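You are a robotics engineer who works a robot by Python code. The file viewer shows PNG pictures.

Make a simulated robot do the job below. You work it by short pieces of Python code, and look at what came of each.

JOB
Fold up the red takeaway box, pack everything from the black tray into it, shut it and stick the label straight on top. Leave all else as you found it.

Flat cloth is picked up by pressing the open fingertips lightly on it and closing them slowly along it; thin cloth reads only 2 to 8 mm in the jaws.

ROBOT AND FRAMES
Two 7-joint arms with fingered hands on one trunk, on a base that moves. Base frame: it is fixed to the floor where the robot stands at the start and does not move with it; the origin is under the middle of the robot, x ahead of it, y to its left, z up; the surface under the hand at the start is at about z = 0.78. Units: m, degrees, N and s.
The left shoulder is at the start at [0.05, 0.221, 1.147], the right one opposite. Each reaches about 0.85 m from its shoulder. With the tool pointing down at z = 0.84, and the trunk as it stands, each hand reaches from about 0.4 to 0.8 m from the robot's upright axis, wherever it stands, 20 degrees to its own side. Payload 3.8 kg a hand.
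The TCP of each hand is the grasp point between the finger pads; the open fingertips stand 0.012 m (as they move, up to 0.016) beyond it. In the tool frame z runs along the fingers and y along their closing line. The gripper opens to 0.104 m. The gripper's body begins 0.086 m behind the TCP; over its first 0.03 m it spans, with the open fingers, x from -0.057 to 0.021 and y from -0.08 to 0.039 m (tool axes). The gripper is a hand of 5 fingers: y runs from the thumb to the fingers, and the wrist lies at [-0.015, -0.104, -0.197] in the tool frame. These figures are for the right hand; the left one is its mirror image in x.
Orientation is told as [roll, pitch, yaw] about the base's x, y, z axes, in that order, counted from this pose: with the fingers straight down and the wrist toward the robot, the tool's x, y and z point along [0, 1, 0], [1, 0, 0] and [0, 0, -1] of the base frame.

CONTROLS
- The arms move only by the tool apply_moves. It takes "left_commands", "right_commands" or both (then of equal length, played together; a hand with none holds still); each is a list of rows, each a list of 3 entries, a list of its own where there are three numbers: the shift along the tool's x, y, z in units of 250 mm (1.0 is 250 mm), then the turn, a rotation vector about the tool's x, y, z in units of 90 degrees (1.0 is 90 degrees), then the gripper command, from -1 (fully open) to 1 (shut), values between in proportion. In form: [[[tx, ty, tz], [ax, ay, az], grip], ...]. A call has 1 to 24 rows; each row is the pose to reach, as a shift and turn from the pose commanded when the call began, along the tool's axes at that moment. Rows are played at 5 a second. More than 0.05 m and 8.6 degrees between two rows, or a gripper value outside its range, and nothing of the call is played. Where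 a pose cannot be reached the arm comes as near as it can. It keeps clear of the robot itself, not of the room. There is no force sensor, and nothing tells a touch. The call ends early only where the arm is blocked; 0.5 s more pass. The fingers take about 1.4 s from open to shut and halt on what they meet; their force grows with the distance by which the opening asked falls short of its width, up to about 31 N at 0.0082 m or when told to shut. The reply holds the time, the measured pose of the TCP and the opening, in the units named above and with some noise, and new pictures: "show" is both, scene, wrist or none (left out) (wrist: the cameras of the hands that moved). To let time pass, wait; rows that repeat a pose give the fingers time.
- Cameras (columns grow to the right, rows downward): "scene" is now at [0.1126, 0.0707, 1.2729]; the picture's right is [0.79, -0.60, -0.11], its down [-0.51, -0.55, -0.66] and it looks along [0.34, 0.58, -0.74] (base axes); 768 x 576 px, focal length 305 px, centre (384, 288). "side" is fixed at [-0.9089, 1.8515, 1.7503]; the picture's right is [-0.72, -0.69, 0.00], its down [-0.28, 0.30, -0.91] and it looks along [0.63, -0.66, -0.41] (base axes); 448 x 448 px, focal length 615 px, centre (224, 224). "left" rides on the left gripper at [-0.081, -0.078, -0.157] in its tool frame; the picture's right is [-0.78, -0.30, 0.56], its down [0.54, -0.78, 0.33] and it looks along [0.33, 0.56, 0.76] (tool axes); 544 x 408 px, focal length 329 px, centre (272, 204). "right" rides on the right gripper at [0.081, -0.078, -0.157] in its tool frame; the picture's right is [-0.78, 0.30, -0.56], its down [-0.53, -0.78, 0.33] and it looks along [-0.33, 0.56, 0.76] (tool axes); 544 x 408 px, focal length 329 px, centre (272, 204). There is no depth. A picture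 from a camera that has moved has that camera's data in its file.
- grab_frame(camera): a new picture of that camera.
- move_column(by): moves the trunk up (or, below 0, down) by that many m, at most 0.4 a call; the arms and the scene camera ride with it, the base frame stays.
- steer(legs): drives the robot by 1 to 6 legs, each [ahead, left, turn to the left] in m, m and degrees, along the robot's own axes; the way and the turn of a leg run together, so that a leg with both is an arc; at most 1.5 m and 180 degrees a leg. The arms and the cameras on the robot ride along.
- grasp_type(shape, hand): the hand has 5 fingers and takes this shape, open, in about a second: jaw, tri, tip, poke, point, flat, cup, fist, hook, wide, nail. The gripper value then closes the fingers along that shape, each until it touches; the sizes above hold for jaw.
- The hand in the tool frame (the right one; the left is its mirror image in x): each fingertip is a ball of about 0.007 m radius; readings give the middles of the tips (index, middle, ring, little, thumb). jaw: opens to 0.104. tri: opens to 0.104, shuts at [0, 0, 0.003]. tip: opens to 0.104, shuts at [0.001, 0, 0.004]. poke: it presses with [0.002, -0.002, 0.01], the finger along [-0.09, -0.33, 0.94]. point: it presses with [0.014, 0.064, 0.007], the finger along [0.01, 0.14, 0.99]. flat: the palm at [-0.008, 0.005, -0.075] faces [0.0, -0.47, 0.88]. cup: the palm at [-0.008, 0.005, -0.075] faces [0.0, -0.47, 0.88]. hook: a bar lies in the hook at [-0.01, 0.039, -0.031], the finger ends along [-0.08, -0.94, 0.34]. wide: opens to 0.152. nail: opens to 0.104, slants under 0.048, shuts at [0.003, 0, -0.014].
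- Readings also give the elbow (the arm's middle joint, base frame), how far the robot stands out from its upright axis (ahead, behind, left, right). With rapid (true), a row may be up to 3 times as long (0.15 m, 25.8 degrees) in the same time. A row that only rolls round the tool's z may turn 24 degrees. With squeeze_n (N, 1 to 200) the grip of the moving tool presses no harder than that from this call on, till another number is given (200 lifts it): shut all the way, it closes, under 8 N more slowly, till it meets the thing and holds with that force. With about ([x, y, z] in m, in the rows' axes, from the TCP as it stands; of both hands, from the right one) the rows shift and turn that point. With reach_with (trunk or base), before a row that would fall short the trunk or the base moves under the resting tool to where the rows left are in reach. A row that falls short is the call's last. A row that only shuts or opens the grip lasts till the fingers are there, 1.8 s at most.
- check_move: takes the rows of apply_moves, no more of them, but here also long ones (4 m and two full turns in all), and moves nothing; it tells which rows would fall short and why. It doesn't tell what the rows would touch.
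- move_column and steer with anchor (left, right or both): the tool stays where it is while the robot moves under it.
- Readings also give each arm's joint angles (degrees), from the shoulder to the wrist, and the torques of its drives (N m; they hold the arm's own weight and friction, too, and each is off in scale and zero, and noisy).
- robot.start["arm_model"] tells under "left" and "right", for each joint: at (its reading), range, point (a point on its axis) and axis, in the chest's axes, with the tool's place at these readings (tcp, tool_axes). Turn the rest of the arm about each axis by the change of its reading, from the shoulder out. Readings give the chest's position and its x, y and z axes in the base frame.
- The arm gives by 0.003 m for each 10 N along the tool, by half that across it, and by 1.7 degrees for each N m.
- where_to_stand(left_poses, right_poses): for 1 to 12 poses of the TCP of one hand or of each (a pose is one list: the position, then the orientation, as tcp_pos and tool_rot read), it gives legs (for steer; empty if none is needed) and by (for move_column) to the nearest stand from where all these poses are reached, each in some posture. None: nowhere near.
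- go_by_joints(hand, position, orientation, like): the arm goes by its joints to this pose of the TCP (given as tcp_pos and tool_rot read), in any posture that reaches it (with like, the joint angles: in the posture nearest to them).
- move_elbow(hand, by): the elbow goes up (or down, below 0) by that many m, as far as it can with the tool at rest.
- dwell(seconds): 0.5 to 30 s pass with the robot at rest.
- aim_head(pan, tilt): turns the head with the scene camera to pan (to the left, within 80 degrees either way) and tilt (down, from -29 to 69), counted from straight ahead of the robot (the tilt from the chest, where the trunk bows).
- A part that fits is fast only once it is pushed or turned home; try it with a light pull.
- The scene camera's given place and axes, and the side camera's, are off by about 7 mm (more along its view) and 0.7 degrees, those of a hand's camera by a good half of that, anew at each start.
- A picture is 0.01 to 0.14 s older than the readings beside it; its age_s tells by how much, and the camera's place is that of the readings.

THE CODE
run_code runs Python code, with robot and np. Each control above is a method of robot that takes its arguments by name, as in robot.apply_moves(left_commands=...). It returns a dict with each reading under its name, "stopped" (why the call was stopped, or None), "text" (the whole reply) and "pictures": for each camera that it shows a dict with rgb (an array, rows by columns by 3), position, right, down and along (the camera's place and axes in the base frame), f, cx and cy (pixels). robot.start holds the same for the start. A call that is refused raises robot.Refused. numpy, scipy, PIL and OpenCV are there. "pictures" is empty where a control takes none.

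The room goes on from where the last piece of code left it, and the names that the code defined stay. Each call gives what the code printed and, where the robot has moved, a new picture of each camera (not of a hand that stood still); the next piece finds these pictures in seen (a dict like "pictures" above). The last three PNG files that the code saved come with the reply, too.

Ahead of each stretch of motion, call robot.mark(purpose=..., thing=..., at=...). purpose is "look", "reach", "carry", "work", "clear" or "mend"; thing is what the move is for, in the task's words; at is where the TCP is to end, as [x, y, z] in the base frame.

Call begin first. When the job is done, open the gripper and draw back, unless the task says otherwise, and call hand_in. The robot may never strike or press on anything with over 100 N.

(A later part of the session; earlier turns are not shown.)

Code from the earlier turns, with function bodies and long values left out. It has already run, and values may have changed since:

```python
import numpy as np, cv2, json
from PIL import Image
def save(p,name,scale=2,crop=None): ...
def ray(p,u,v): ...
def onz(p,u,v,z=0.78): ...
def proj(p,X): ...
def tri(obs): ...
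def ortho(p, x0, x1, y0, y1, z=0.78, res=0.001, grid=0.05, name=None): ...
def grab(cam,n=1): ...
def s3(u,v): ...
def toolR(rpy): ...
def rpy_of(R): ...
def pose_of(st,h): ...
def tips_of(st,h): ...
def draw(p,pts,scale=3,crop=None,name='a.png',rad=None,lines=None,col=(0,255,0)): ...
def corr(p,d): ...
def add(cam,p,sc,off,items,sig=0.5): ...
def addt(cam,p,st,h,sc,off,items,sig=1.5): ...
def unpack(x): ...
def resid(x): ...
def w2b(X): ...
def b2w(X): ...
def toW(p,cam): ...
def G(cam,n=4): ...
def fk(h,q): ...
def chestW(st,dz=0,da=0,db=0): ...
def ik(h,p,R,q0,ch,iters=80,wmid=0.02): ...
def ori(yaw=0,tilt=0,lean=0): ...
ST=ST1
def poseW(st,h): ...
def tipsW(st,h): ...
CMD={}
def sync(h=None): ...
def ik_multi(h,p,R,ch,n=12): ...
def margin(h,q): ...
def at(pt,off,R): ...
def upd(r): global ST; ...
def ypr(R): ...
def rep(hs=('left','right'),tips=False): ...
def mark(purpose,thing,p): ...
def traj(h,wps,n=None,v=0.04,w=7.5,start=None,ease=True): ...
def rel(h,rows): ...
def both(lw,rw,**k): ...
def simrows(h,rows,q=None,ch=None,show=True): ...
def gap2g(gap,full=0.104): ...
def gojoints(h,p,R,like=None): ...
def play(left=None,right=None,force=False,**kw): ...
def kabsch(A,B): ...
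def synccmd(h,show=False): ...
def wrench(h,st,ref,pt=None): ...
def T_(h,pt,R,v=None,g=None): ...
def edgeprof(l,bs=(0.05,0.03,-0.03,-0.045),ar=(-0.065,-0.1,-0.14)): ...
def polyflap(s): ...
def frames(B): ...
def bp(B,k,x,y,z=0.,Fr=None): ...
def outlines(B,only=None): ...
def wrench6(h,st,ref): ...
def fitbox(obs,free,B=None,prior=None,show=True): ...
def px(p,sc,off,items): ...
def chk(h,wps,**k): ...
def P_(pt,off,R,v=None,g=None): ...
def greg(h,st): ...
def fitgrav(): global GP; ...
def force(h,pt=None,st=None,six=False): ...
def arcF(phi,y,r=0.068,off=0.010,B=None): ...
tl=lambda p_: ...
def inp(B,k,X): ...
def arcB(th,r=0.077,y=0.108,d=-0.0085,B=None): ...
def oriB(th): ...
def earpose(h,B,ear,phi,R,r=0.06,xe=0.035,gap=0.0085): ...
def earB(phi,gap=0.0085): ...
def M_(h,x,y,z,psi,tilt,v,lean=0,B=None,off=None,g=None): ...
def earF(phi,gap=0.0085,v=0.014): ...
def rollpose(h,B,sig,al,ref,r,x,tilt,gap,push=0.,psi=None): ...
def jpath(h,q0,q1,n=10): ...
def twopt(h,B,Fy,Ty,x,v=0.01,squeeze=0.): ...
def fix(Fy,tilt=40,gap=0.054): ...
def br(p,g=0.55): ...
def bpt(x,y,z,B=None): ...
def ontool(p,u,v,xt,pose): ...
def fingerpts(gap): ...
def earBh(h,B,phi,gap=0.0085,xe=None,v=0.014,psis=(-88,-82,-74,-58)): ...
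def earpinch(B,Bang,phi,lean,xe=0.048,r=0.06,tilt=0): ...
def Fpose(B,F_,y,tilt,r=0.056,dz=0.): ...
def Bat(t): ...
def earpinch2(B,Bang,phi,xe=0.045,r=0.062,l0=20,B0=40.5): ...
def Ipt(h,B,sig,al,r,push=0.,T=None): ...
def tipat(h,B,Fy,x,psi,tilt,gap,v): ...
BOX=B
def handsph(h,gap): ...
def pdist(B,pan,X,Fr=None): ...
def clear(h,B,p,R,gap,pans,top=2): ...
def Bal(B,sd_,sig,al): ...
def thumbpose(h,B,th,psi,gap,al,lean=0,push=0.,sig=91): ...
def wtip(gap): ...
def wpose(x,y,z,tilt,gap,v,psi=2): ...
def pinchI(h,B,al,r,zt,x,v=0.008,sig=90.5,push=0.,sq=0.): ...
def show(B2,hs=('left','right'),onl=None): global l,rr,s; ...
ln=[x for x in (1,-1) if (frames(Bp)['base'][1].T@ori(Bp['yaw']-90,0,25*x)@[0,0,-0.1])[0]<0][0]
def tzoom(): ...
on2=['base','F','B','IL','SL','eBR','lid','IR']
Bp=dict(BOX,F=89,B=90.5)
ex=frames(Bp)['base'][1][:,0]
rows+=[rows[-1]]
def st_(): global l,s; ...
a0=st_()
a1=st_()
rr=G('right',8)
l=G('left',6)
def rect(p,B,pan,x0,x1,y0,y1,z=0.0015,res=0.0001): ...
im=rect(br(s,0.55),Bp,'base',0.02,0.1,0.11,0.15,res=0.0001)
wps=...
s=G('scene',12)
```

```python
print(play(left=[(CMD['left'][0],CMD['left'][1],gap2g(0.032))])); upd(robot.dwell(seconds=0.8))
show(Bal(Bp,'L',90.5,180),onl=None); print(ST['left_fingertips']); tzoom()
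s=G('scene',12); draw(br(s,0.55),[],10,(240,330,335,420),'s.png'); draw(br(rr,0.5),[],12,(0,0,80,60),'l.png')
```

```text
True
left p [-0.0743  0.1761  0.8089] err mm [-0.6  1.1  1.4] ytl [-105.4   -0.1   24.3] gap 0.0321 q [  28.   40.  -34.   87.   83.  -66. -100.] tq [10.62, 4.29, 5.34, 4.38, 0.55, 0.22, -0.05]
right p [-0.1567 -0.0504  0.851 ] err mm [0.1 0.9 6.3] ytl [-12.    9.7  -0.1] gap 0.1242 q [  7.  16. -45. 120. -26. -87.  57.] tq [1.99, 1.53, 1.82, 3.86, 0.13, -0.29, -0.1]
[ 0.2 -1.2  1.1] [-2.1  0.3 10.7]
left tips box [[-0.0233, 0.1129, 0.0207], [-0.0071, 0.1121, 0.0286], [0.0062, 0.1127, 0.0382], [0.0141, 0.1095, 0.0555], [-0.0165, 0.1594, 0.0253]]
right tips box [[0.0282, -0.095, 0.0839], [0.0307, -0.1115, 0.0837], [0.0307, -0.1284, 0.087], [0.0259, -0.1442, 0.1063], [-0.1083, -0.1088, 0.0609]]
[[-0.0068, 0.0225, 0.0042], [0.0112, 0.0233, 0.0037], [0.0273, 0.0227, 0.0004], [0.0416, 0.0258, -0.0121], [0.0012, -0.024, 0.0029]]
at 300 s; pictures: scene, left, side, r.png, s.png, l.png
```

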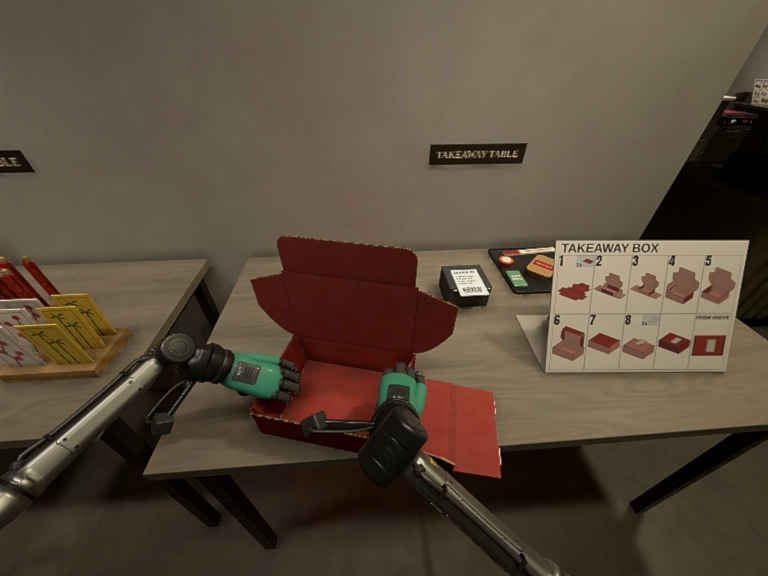

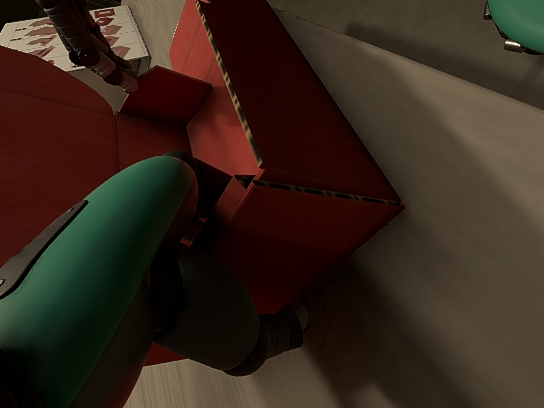

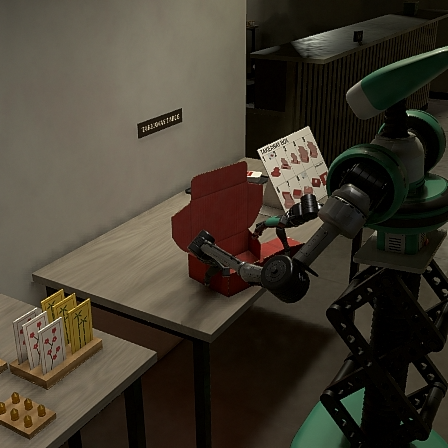

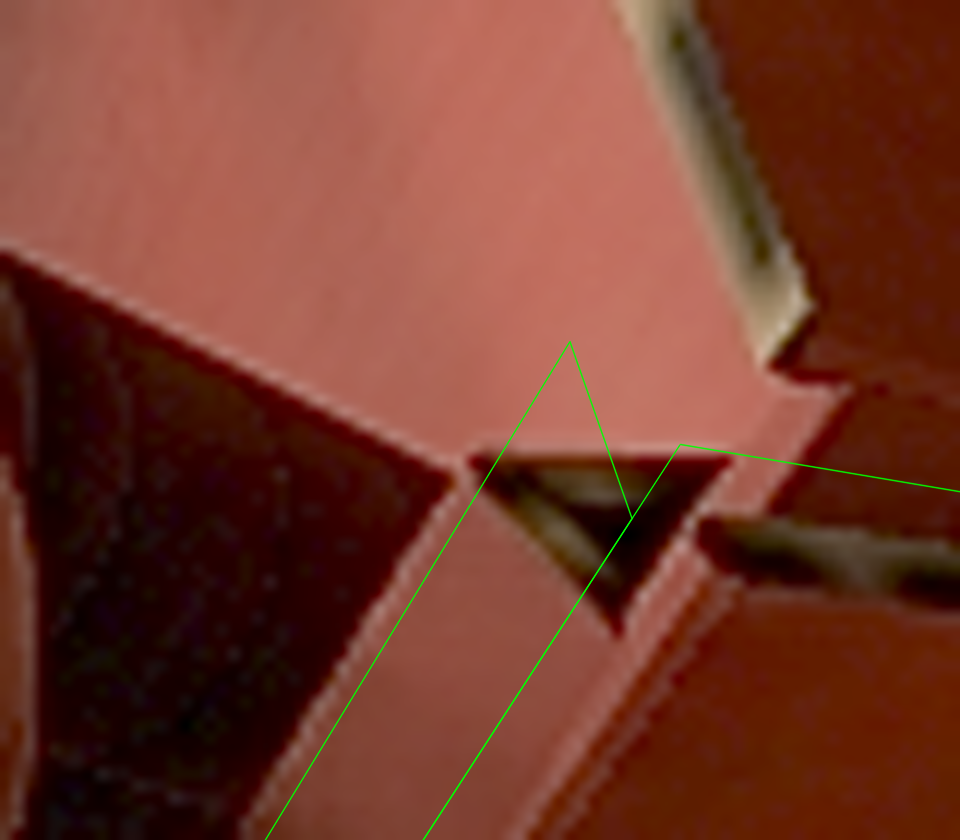

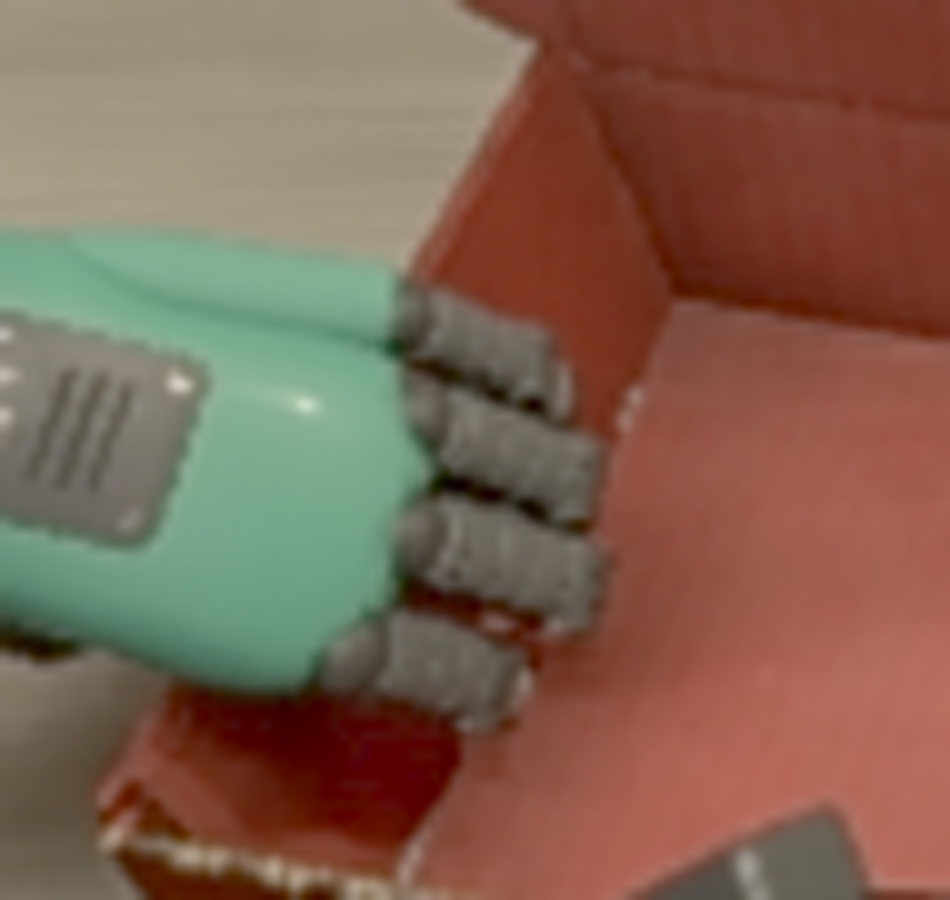

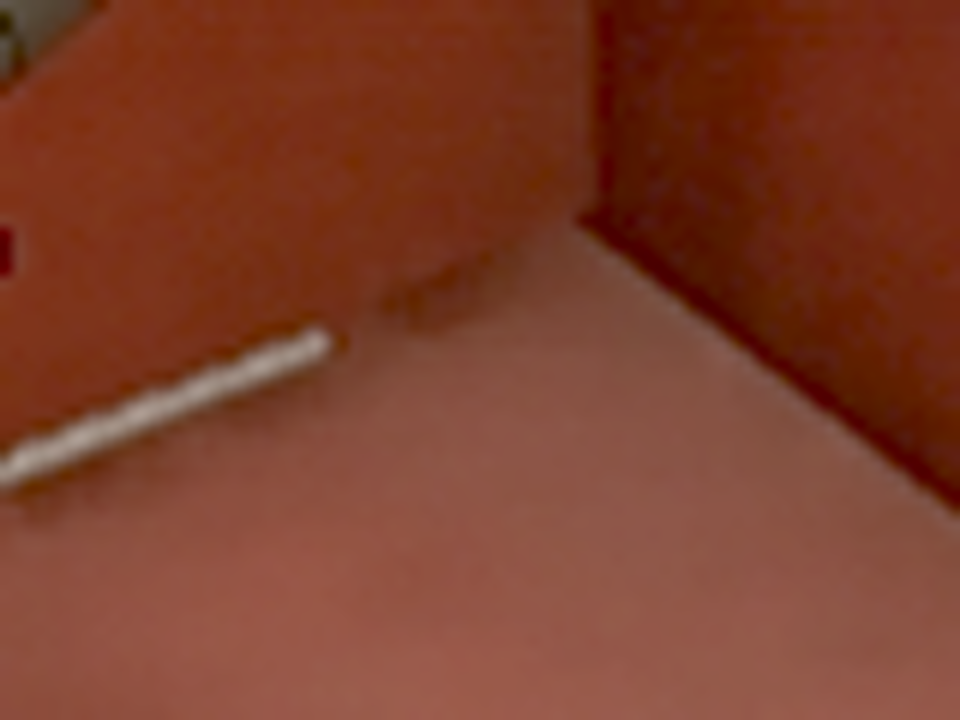

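```python
pR,RR=CMD['right']
rws=traj('right',[(pR+0.0015*ex,RR,1-2*0.121/0.152,0.001)],n=3)
print(play(right=rws))
wps=[(bp(Bp,'base',0.010,0.1345,0.031),ori(Bp['yaw']-90,0,26*ln),gap2g(0.032),0.007)]
rows=traj('left',wps,w=3); rows+=[(rows[-1][0],rows[-1][1],1)]
mark('mend','left inner wall of the box',rows[-1][0])
print(play(left=rows,squeeze_n=9))
show(Bal(Bp,'L',90.5,180),onl=None); print(ST['left_fingertips'],ST['right_fingertips'])
B2=dict(Bp,SL=90,TL=90,IL=90)
draw(br(s,0.7),[],3,(200,220,520,500),'s.png',lines=outlines(B2,on2)); draw(br(l,0.6),[],2,None,'l.png',lines=outlines(B2,on2)); tzoom()
```

```text
True
True
left p [-0.0459  0.1706  0.811 ] err mm [ 0.8  3.  -1.5] ytl [-105.4    0.1   26.1] gap 0.0184 q [  32.   37.  -34.   82.   83.  -66. -102.] tq [11.99, 1.86, 4.92, 6.04, 1.48, 0.31, -0.05]
right p [-0.1561 -0.0513  0.8505] err mm [-0.7  0.5  5.8] ytl [-12.1   9.7  -0.2] gap 0.12 q [  8.  16. -45. 120. -26. -86.  57.] tq [1.8, 0.89, 1.49, 4.25, 0.45, -0.22, -0.16]
[ 0.9  2.6 -1. ] [-0.7 -0.8 10.3]
left tips box [[0.0054, 0.1198, 0.0239], [0.0209, 0.1187, 0.032], [0.0348, 0.1182, 0.0405], [0.0421, 0.1198, 0.0595], [0.0114, 0.146, 0.0282]]
right tips box [[0.0263, -0.0952, 0.0819], [0.0314, -0.1132, 0.0826], [0.0237, -0.1291, 0.0805], [0.0197, -0.1455, 0.0992], [-0.1044, -0.1091, 0.0594]]
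[[-0.0066, 0.0178, 0.003], [0.0109, 0.0189, 0.0026], [0.0271, 0.0194, 0.0011], [0.042, 0.0178, -0.0128], [0.0007, -0.0084, 0.0018]] [[0.0066, 0.0658, -0.0019], [-0.0117, 0.0699, -0.0018], [-0.0271, 0.061, -0.0011], [-0.0433, 0.0593, -0.0203], [0.0002, -0.0674, -0.0018]]
at 305 s; pictures: scene, right, left, side, s.png, l.png, r.png
```

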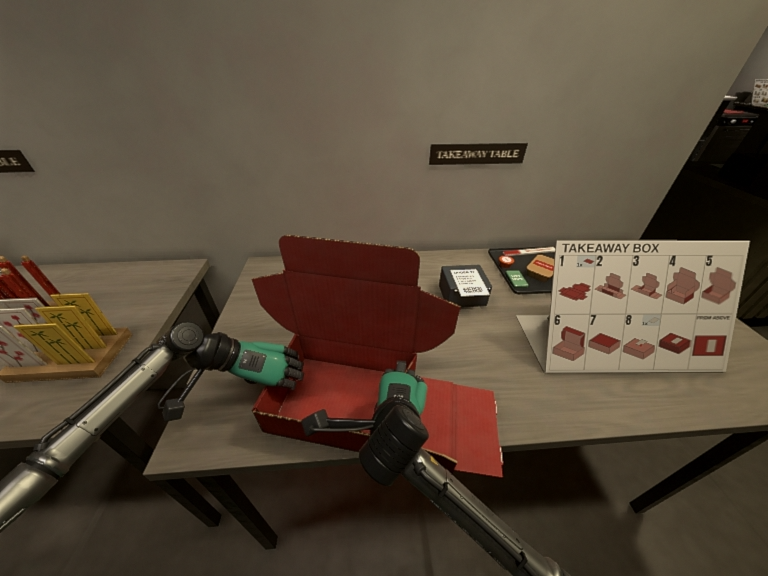

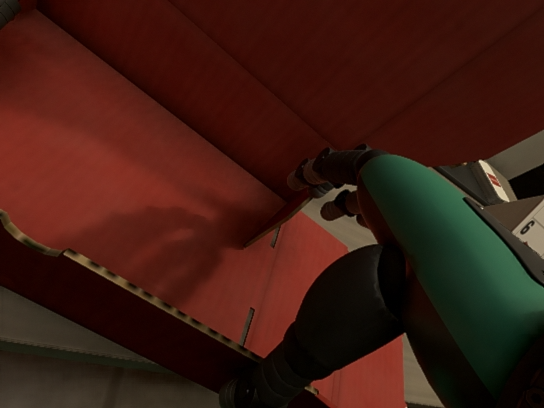

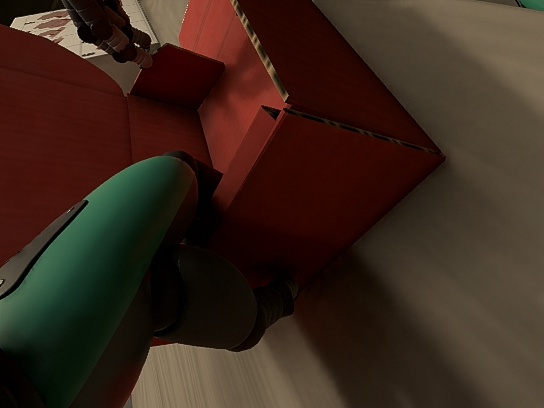

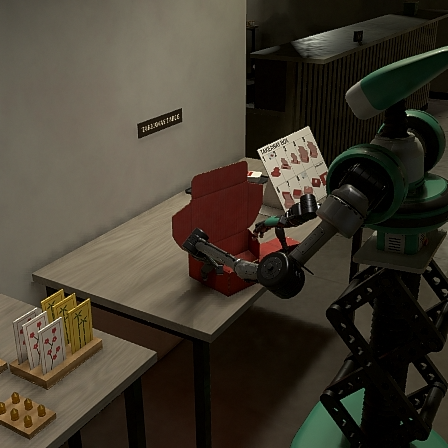

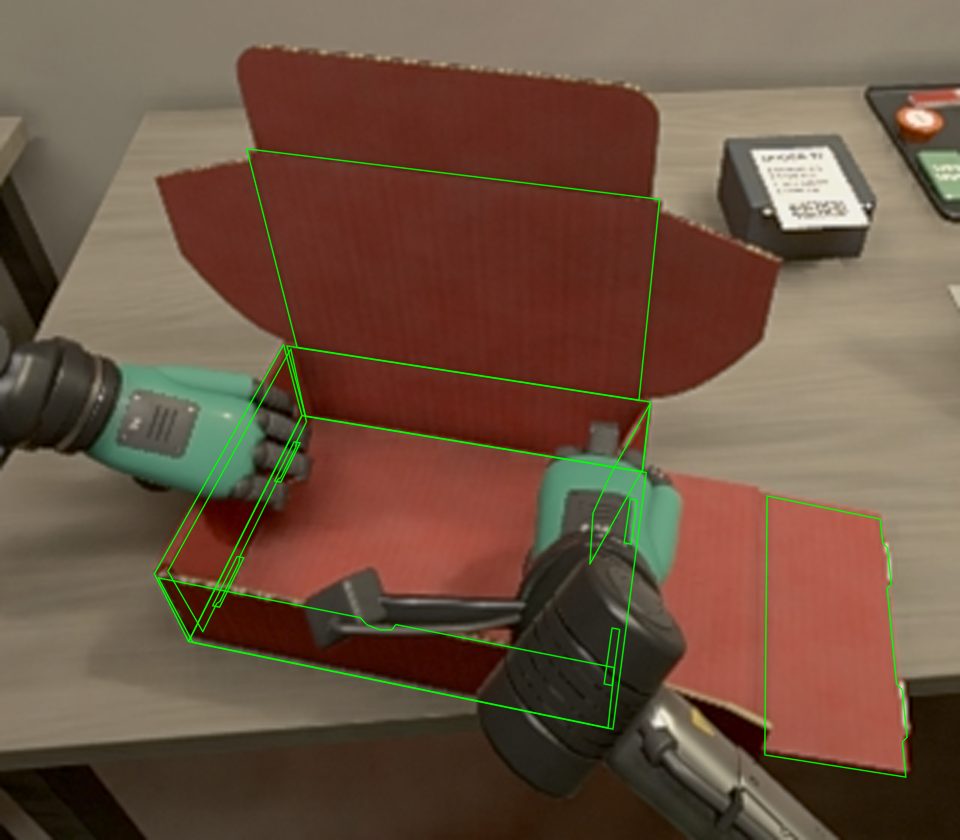

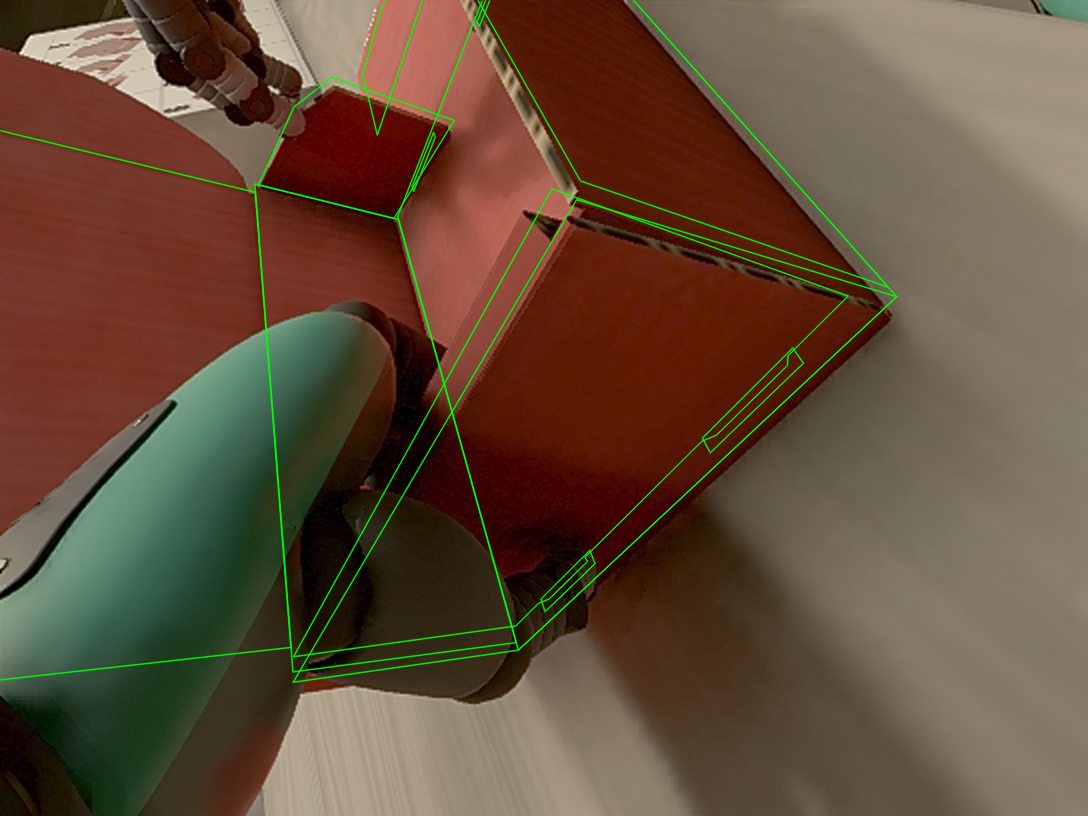

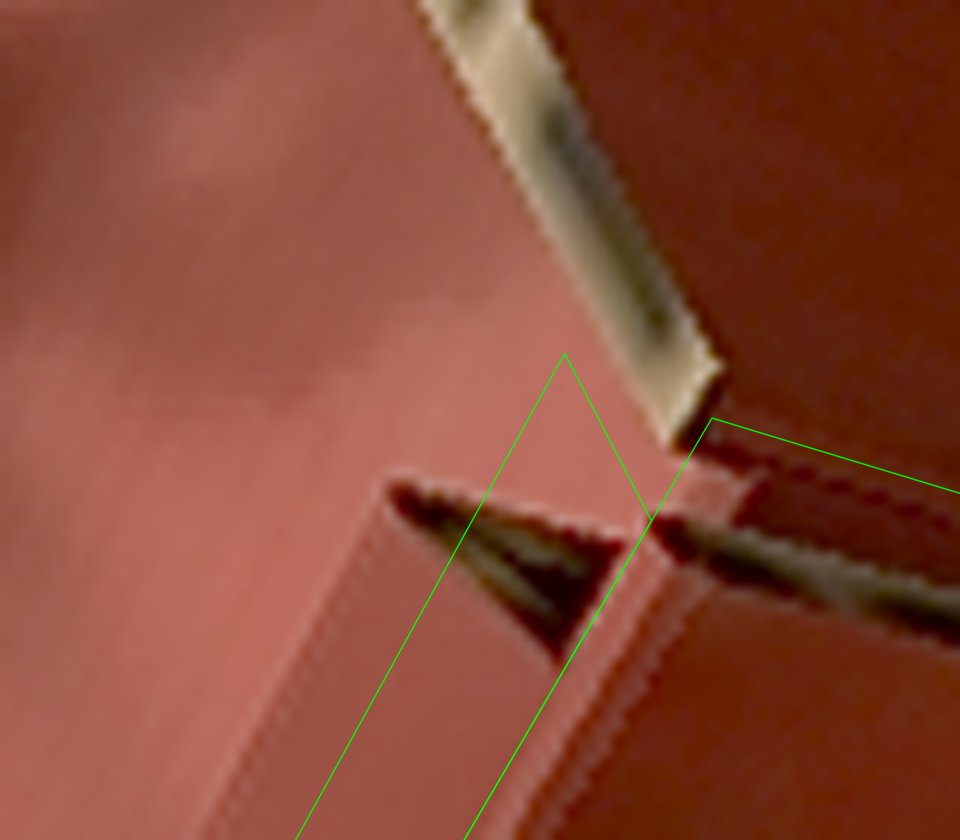

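```python
pR,RR=CMD['right']
wps=[(bp(Bp,'base',0.010,0.136,0.022),ori(Bp['yaw']-90,1,33*ln),1,0.003),(bp(Bp,'base',0.010,0.1355,0.003),ori(Bp['yaw']-90,0,36*ln),1,0.003)]
rows=traj('left',wps,w=3); rows+=[rows[-1]]
print(play(right=traj('right',[(pR+[0,0,0.0045],RR,None,0.002)])))
print(play(left=rows,squeeze_n=9))
def st_(xc=-0.04):
    global l,s
    rep(['left','right'],False); print('F at palm',force('left',bp(Bp,'base',xc,0.131,0.087)),force('right'), ST['left_fingertips'],inp(Bp,'base',poseW(ST,'left')[0]).round(4))
    l=G('left',4); u=proj(l,bp(Bp,'base',-0.088,0.135,0.085)).astype(int)
    return draw(br(l,0.5),[],12,(u[0]-30,u[1]-20,u[0]+20,u[1]+30),None,lines=outlines(dict(Bp,SL=90,TL=90,IL=90),['TL','SL']))
a0=st_(); Image.fromarray(a0).save('r.png'); save(br(l,0.6),'l.png',2)
s=G('scene',12); draw(br(s,0.55),[],10,(240,330,335,420),'s.png')
```

```text
True
True
left p [-0.0438  0.1676  0.8037] err mm [ 2.7 -0.9 19.2] ytl [-104.4    0.5   34.3] gap 0.0128 q [  26.   37.  -31.   84.   84.  -58. -110.] tq [-4.74, 3.88, -5.24, -3.76, -2.5, -1.13, -0.91]
right p [-0.1583 -0.0513  0.8482] err mm [-3.   0.5 -1. ] ytl [-12.2   8.2  -0.1] gap 0.1196 q [  8.  15. -44. 120. -24. -87.  56.] tq [5.36, -1.87, 1.78, 7.99, -0.69, 0.52, -0.15]
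F at palm [ 1.4  1.5 34.9] [ 0.4 -0.5 -0.6] [[-0.0062, 0.014, 0.0032], [0.0107, 0.0155, 0.003], [0.0269, 0.0145, -0.0008], [0.0425, 0.0152, -0.0129], [0.0004, -0.008, 0.002]] [0.0128 0.1353 0.0222]
at 309 s; pictures: scene, left, side, r.png, l.png, s.png
```

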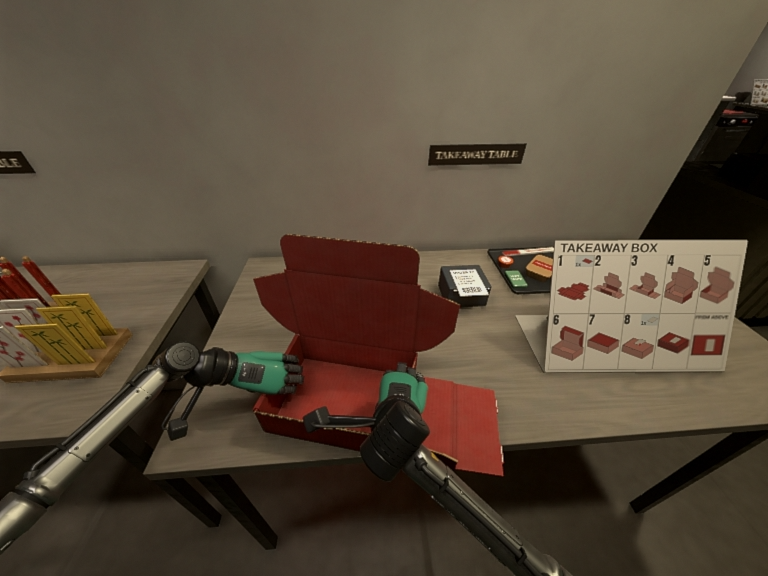

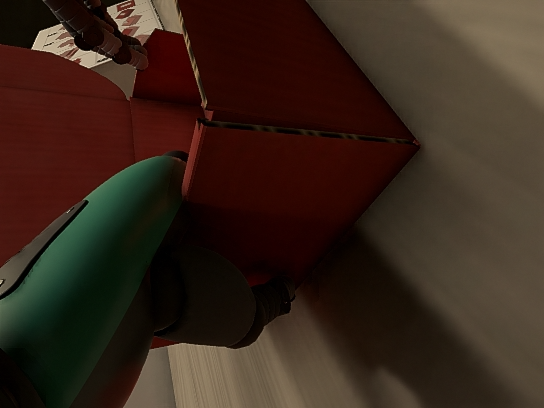

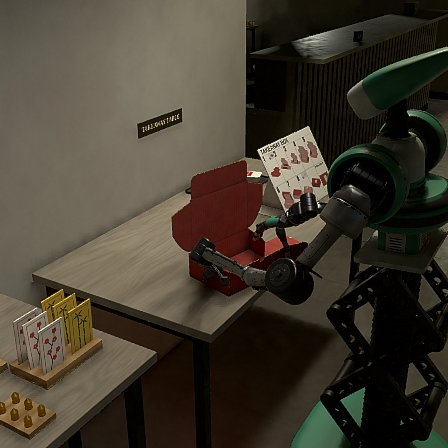

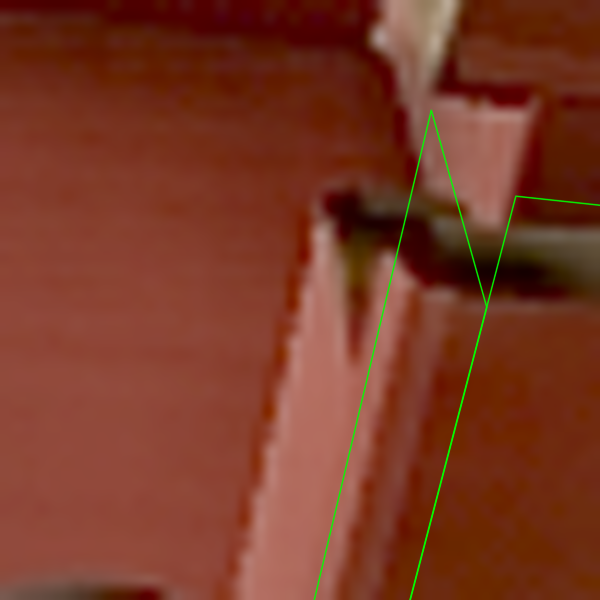

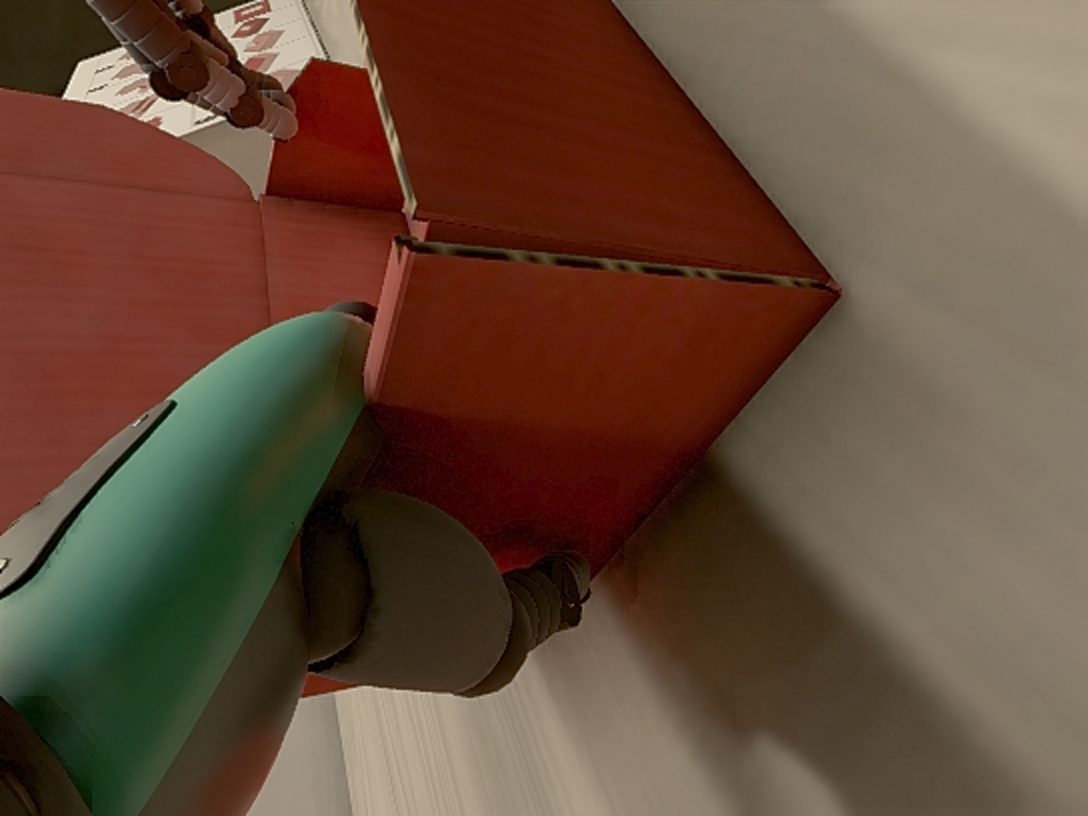

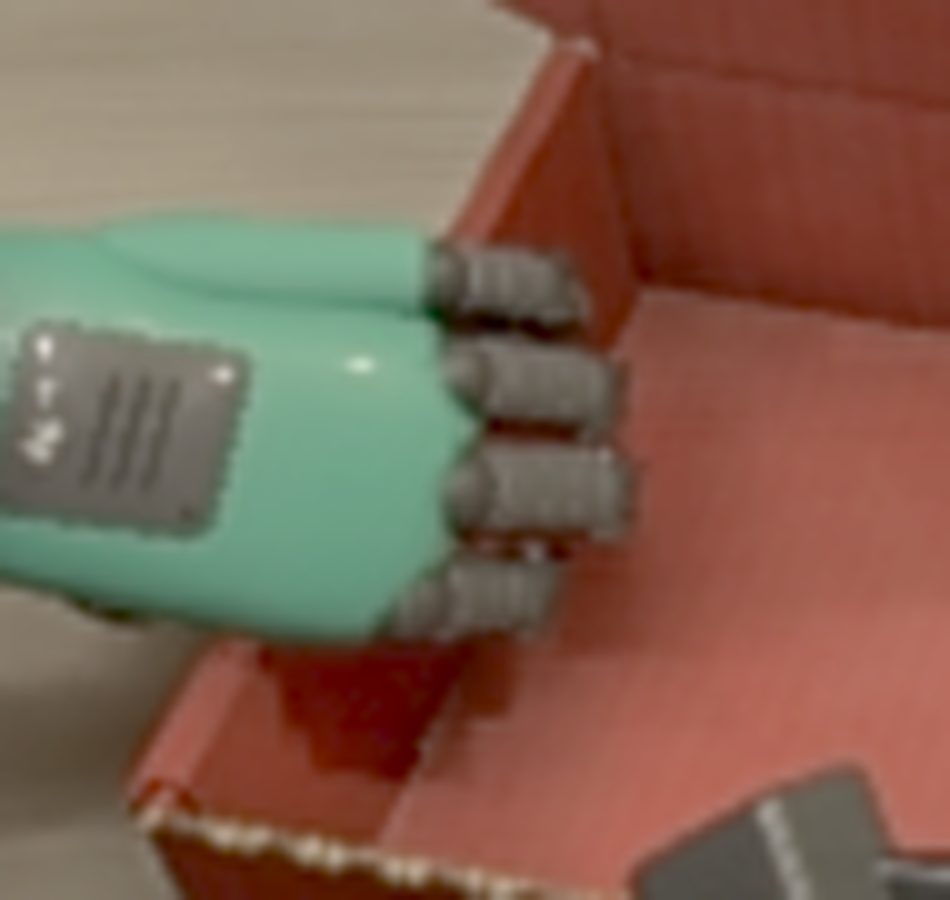

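```python
wps=[(bp(Bp,'base',0.011,0.1345,0.022),ori(Bp['yaw']-90,0,33*ln),1,0.008),(bp(Bp,'base',0.012,0.134,0.030),ori(Bp['yaw']-90,0,22*ln),1,0.006)]
rows=traj('left',wps,w=5); rows+=[(rows[-1][0],rows[-1][1],gap2g(0.036))]
mark('clear','left wall of the box',rows[-1][0])
print(play(left=rows,squeeze_n=4)); upd(robot.dwell(seconds=0.6))
show(Bal(Bp,'L',90.5,180),onl=None); print(ST['left_fingertips']); tzoom()
s=G('scene',12); draw(br(s,0.55),[],10,(240,330,335,420),'s.png')
```

```text
True
left p [-0.046   0.1669  0.8108] err mm [-1.1  0.3 -0.7] ytl [-105.2    0.2   22.2] gap 0.0356 q [  35.   35.  -35.   79.   82.  -69. -100.] tq [12.25, 3.23, 5.12, 5.1, 0.81, 0.27, -0.06]
right p [-0.1558 -0.0518  0.8488] err mm [-0.4 -0.  -0.4] ytl [-12.2   8.   -0.1] gap 0.1196 q [  8.  15. -44. 120. -24. -87.  56.] tq [5.37, -1.79, 1.56, 7.75, -0.69, 0.59, -0.14]
[ 0.3 -0.3  0.2] [-0.2 -0.7 -0. ]
left tips box [[0.0062, 0.1095, 0.0237], [0.0228, 0.1097, 0.0296], [0.0356, 0.1088, 0.0394], [0.0446, 0.1071, 0.0571], [0.012, 0.1598, 0.0263]]
right tips box [[0.0282, -0.0967, 0.0792], [0.0283, -0.1142, 0.077], [0.0304, -0.1294, 0.0817], [0.0254, -0.1451, 0.1015], [-0.106, -0.11, 0.0608]]
[[-0.0064, 0.0245, 0.0035], [0.0112, 0.0243, 0.0043], [0.0267, 0.0253, 0.0001], [0.0417, 0.027, -0.0129], [0.0, -0.0258, 0.0031]]
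at 313 s; pictures: scene, left, side, l.png, r.png, s.png
```

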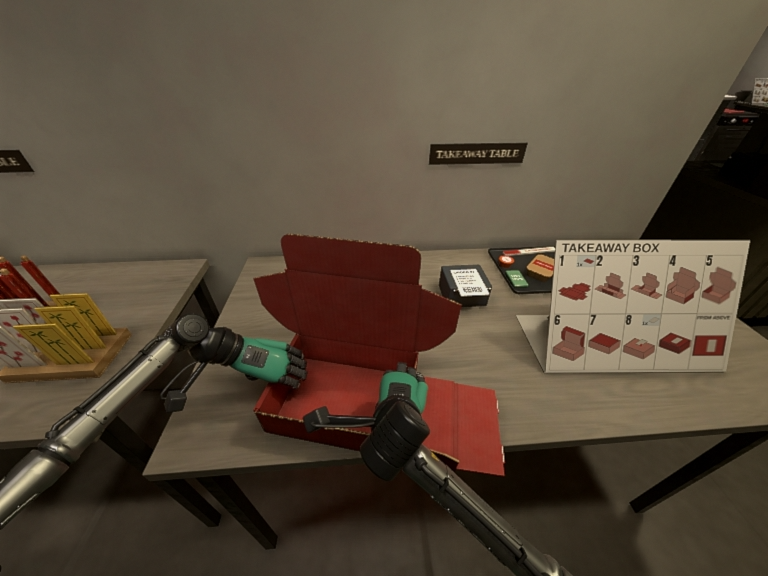

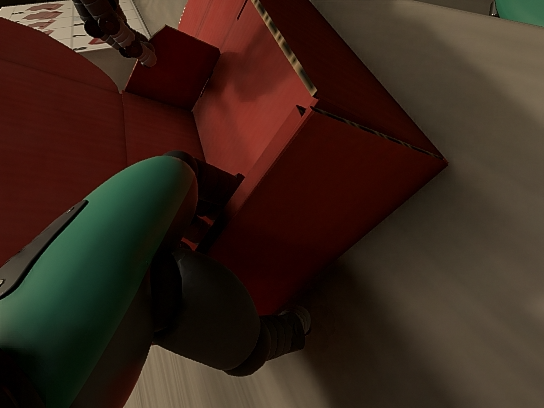

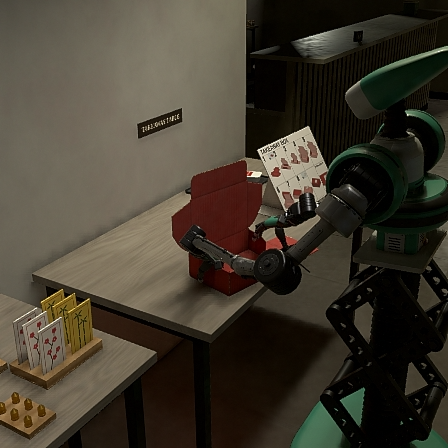

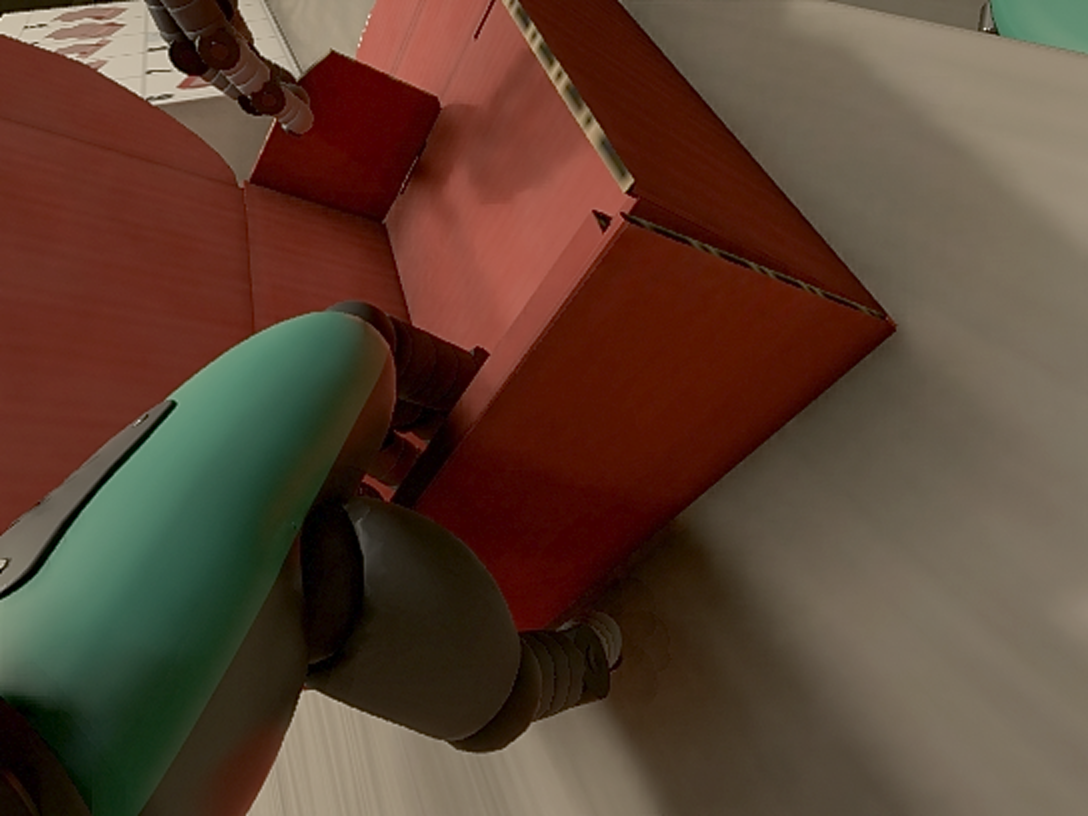

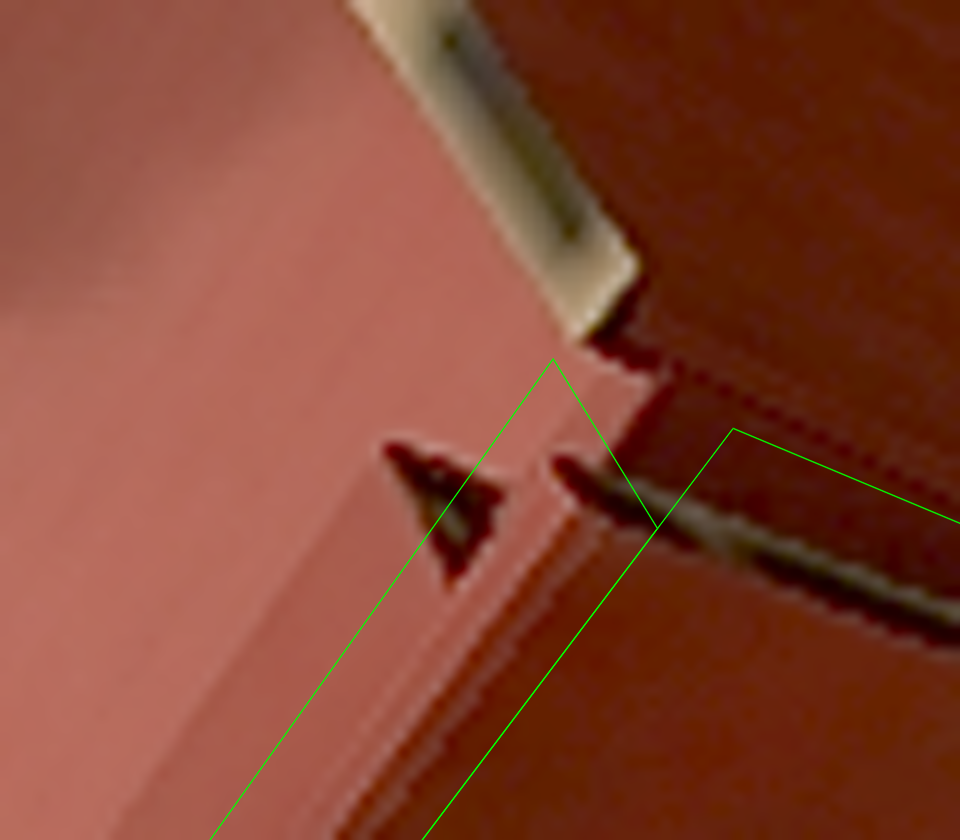

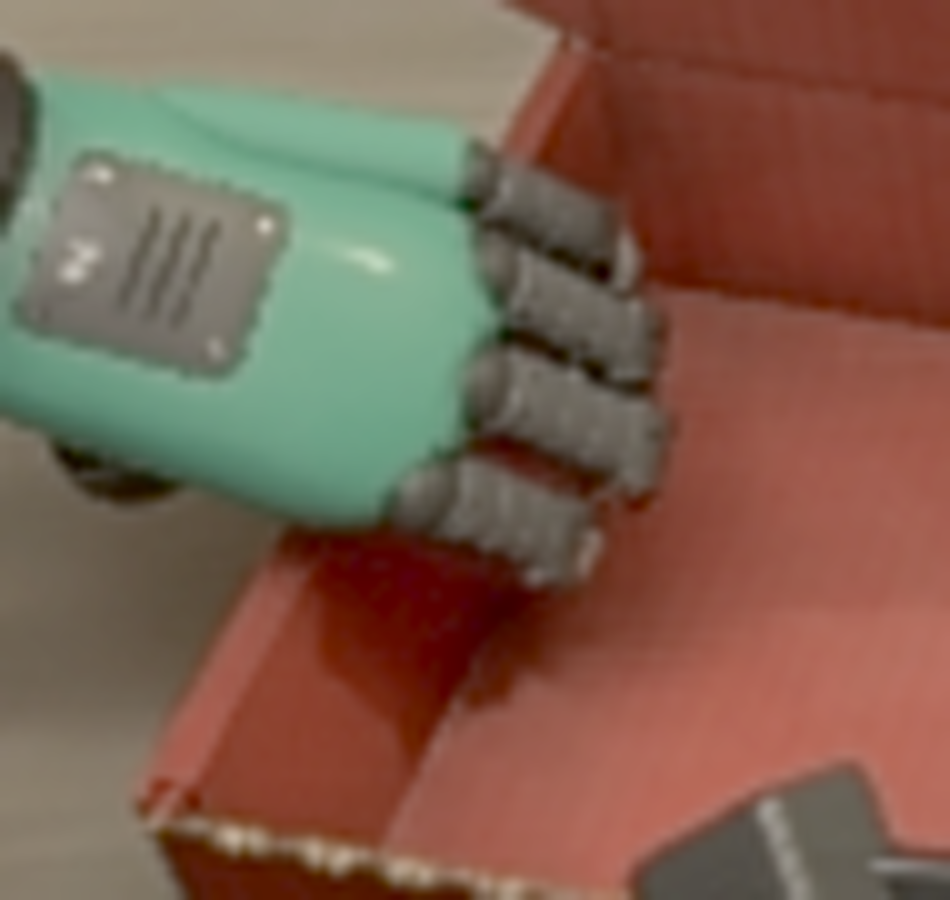

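```python
s=G('scene',6); l=G('left',4); rr=G('right',4)
BOX.update(SL=90,TL=90,IL=90,F=87.5,B=88)
draw(br(s,0.7),[],3,(200,220,520,500),'s.png'); draw(br(rr,0.6),tipsW(ST,'right'),2,None,'r.png',rad=0.007); save(br(l,0.6),'l.png',2)
```

```text
at 313 s; pictures: s.png, r.png, l.png
```

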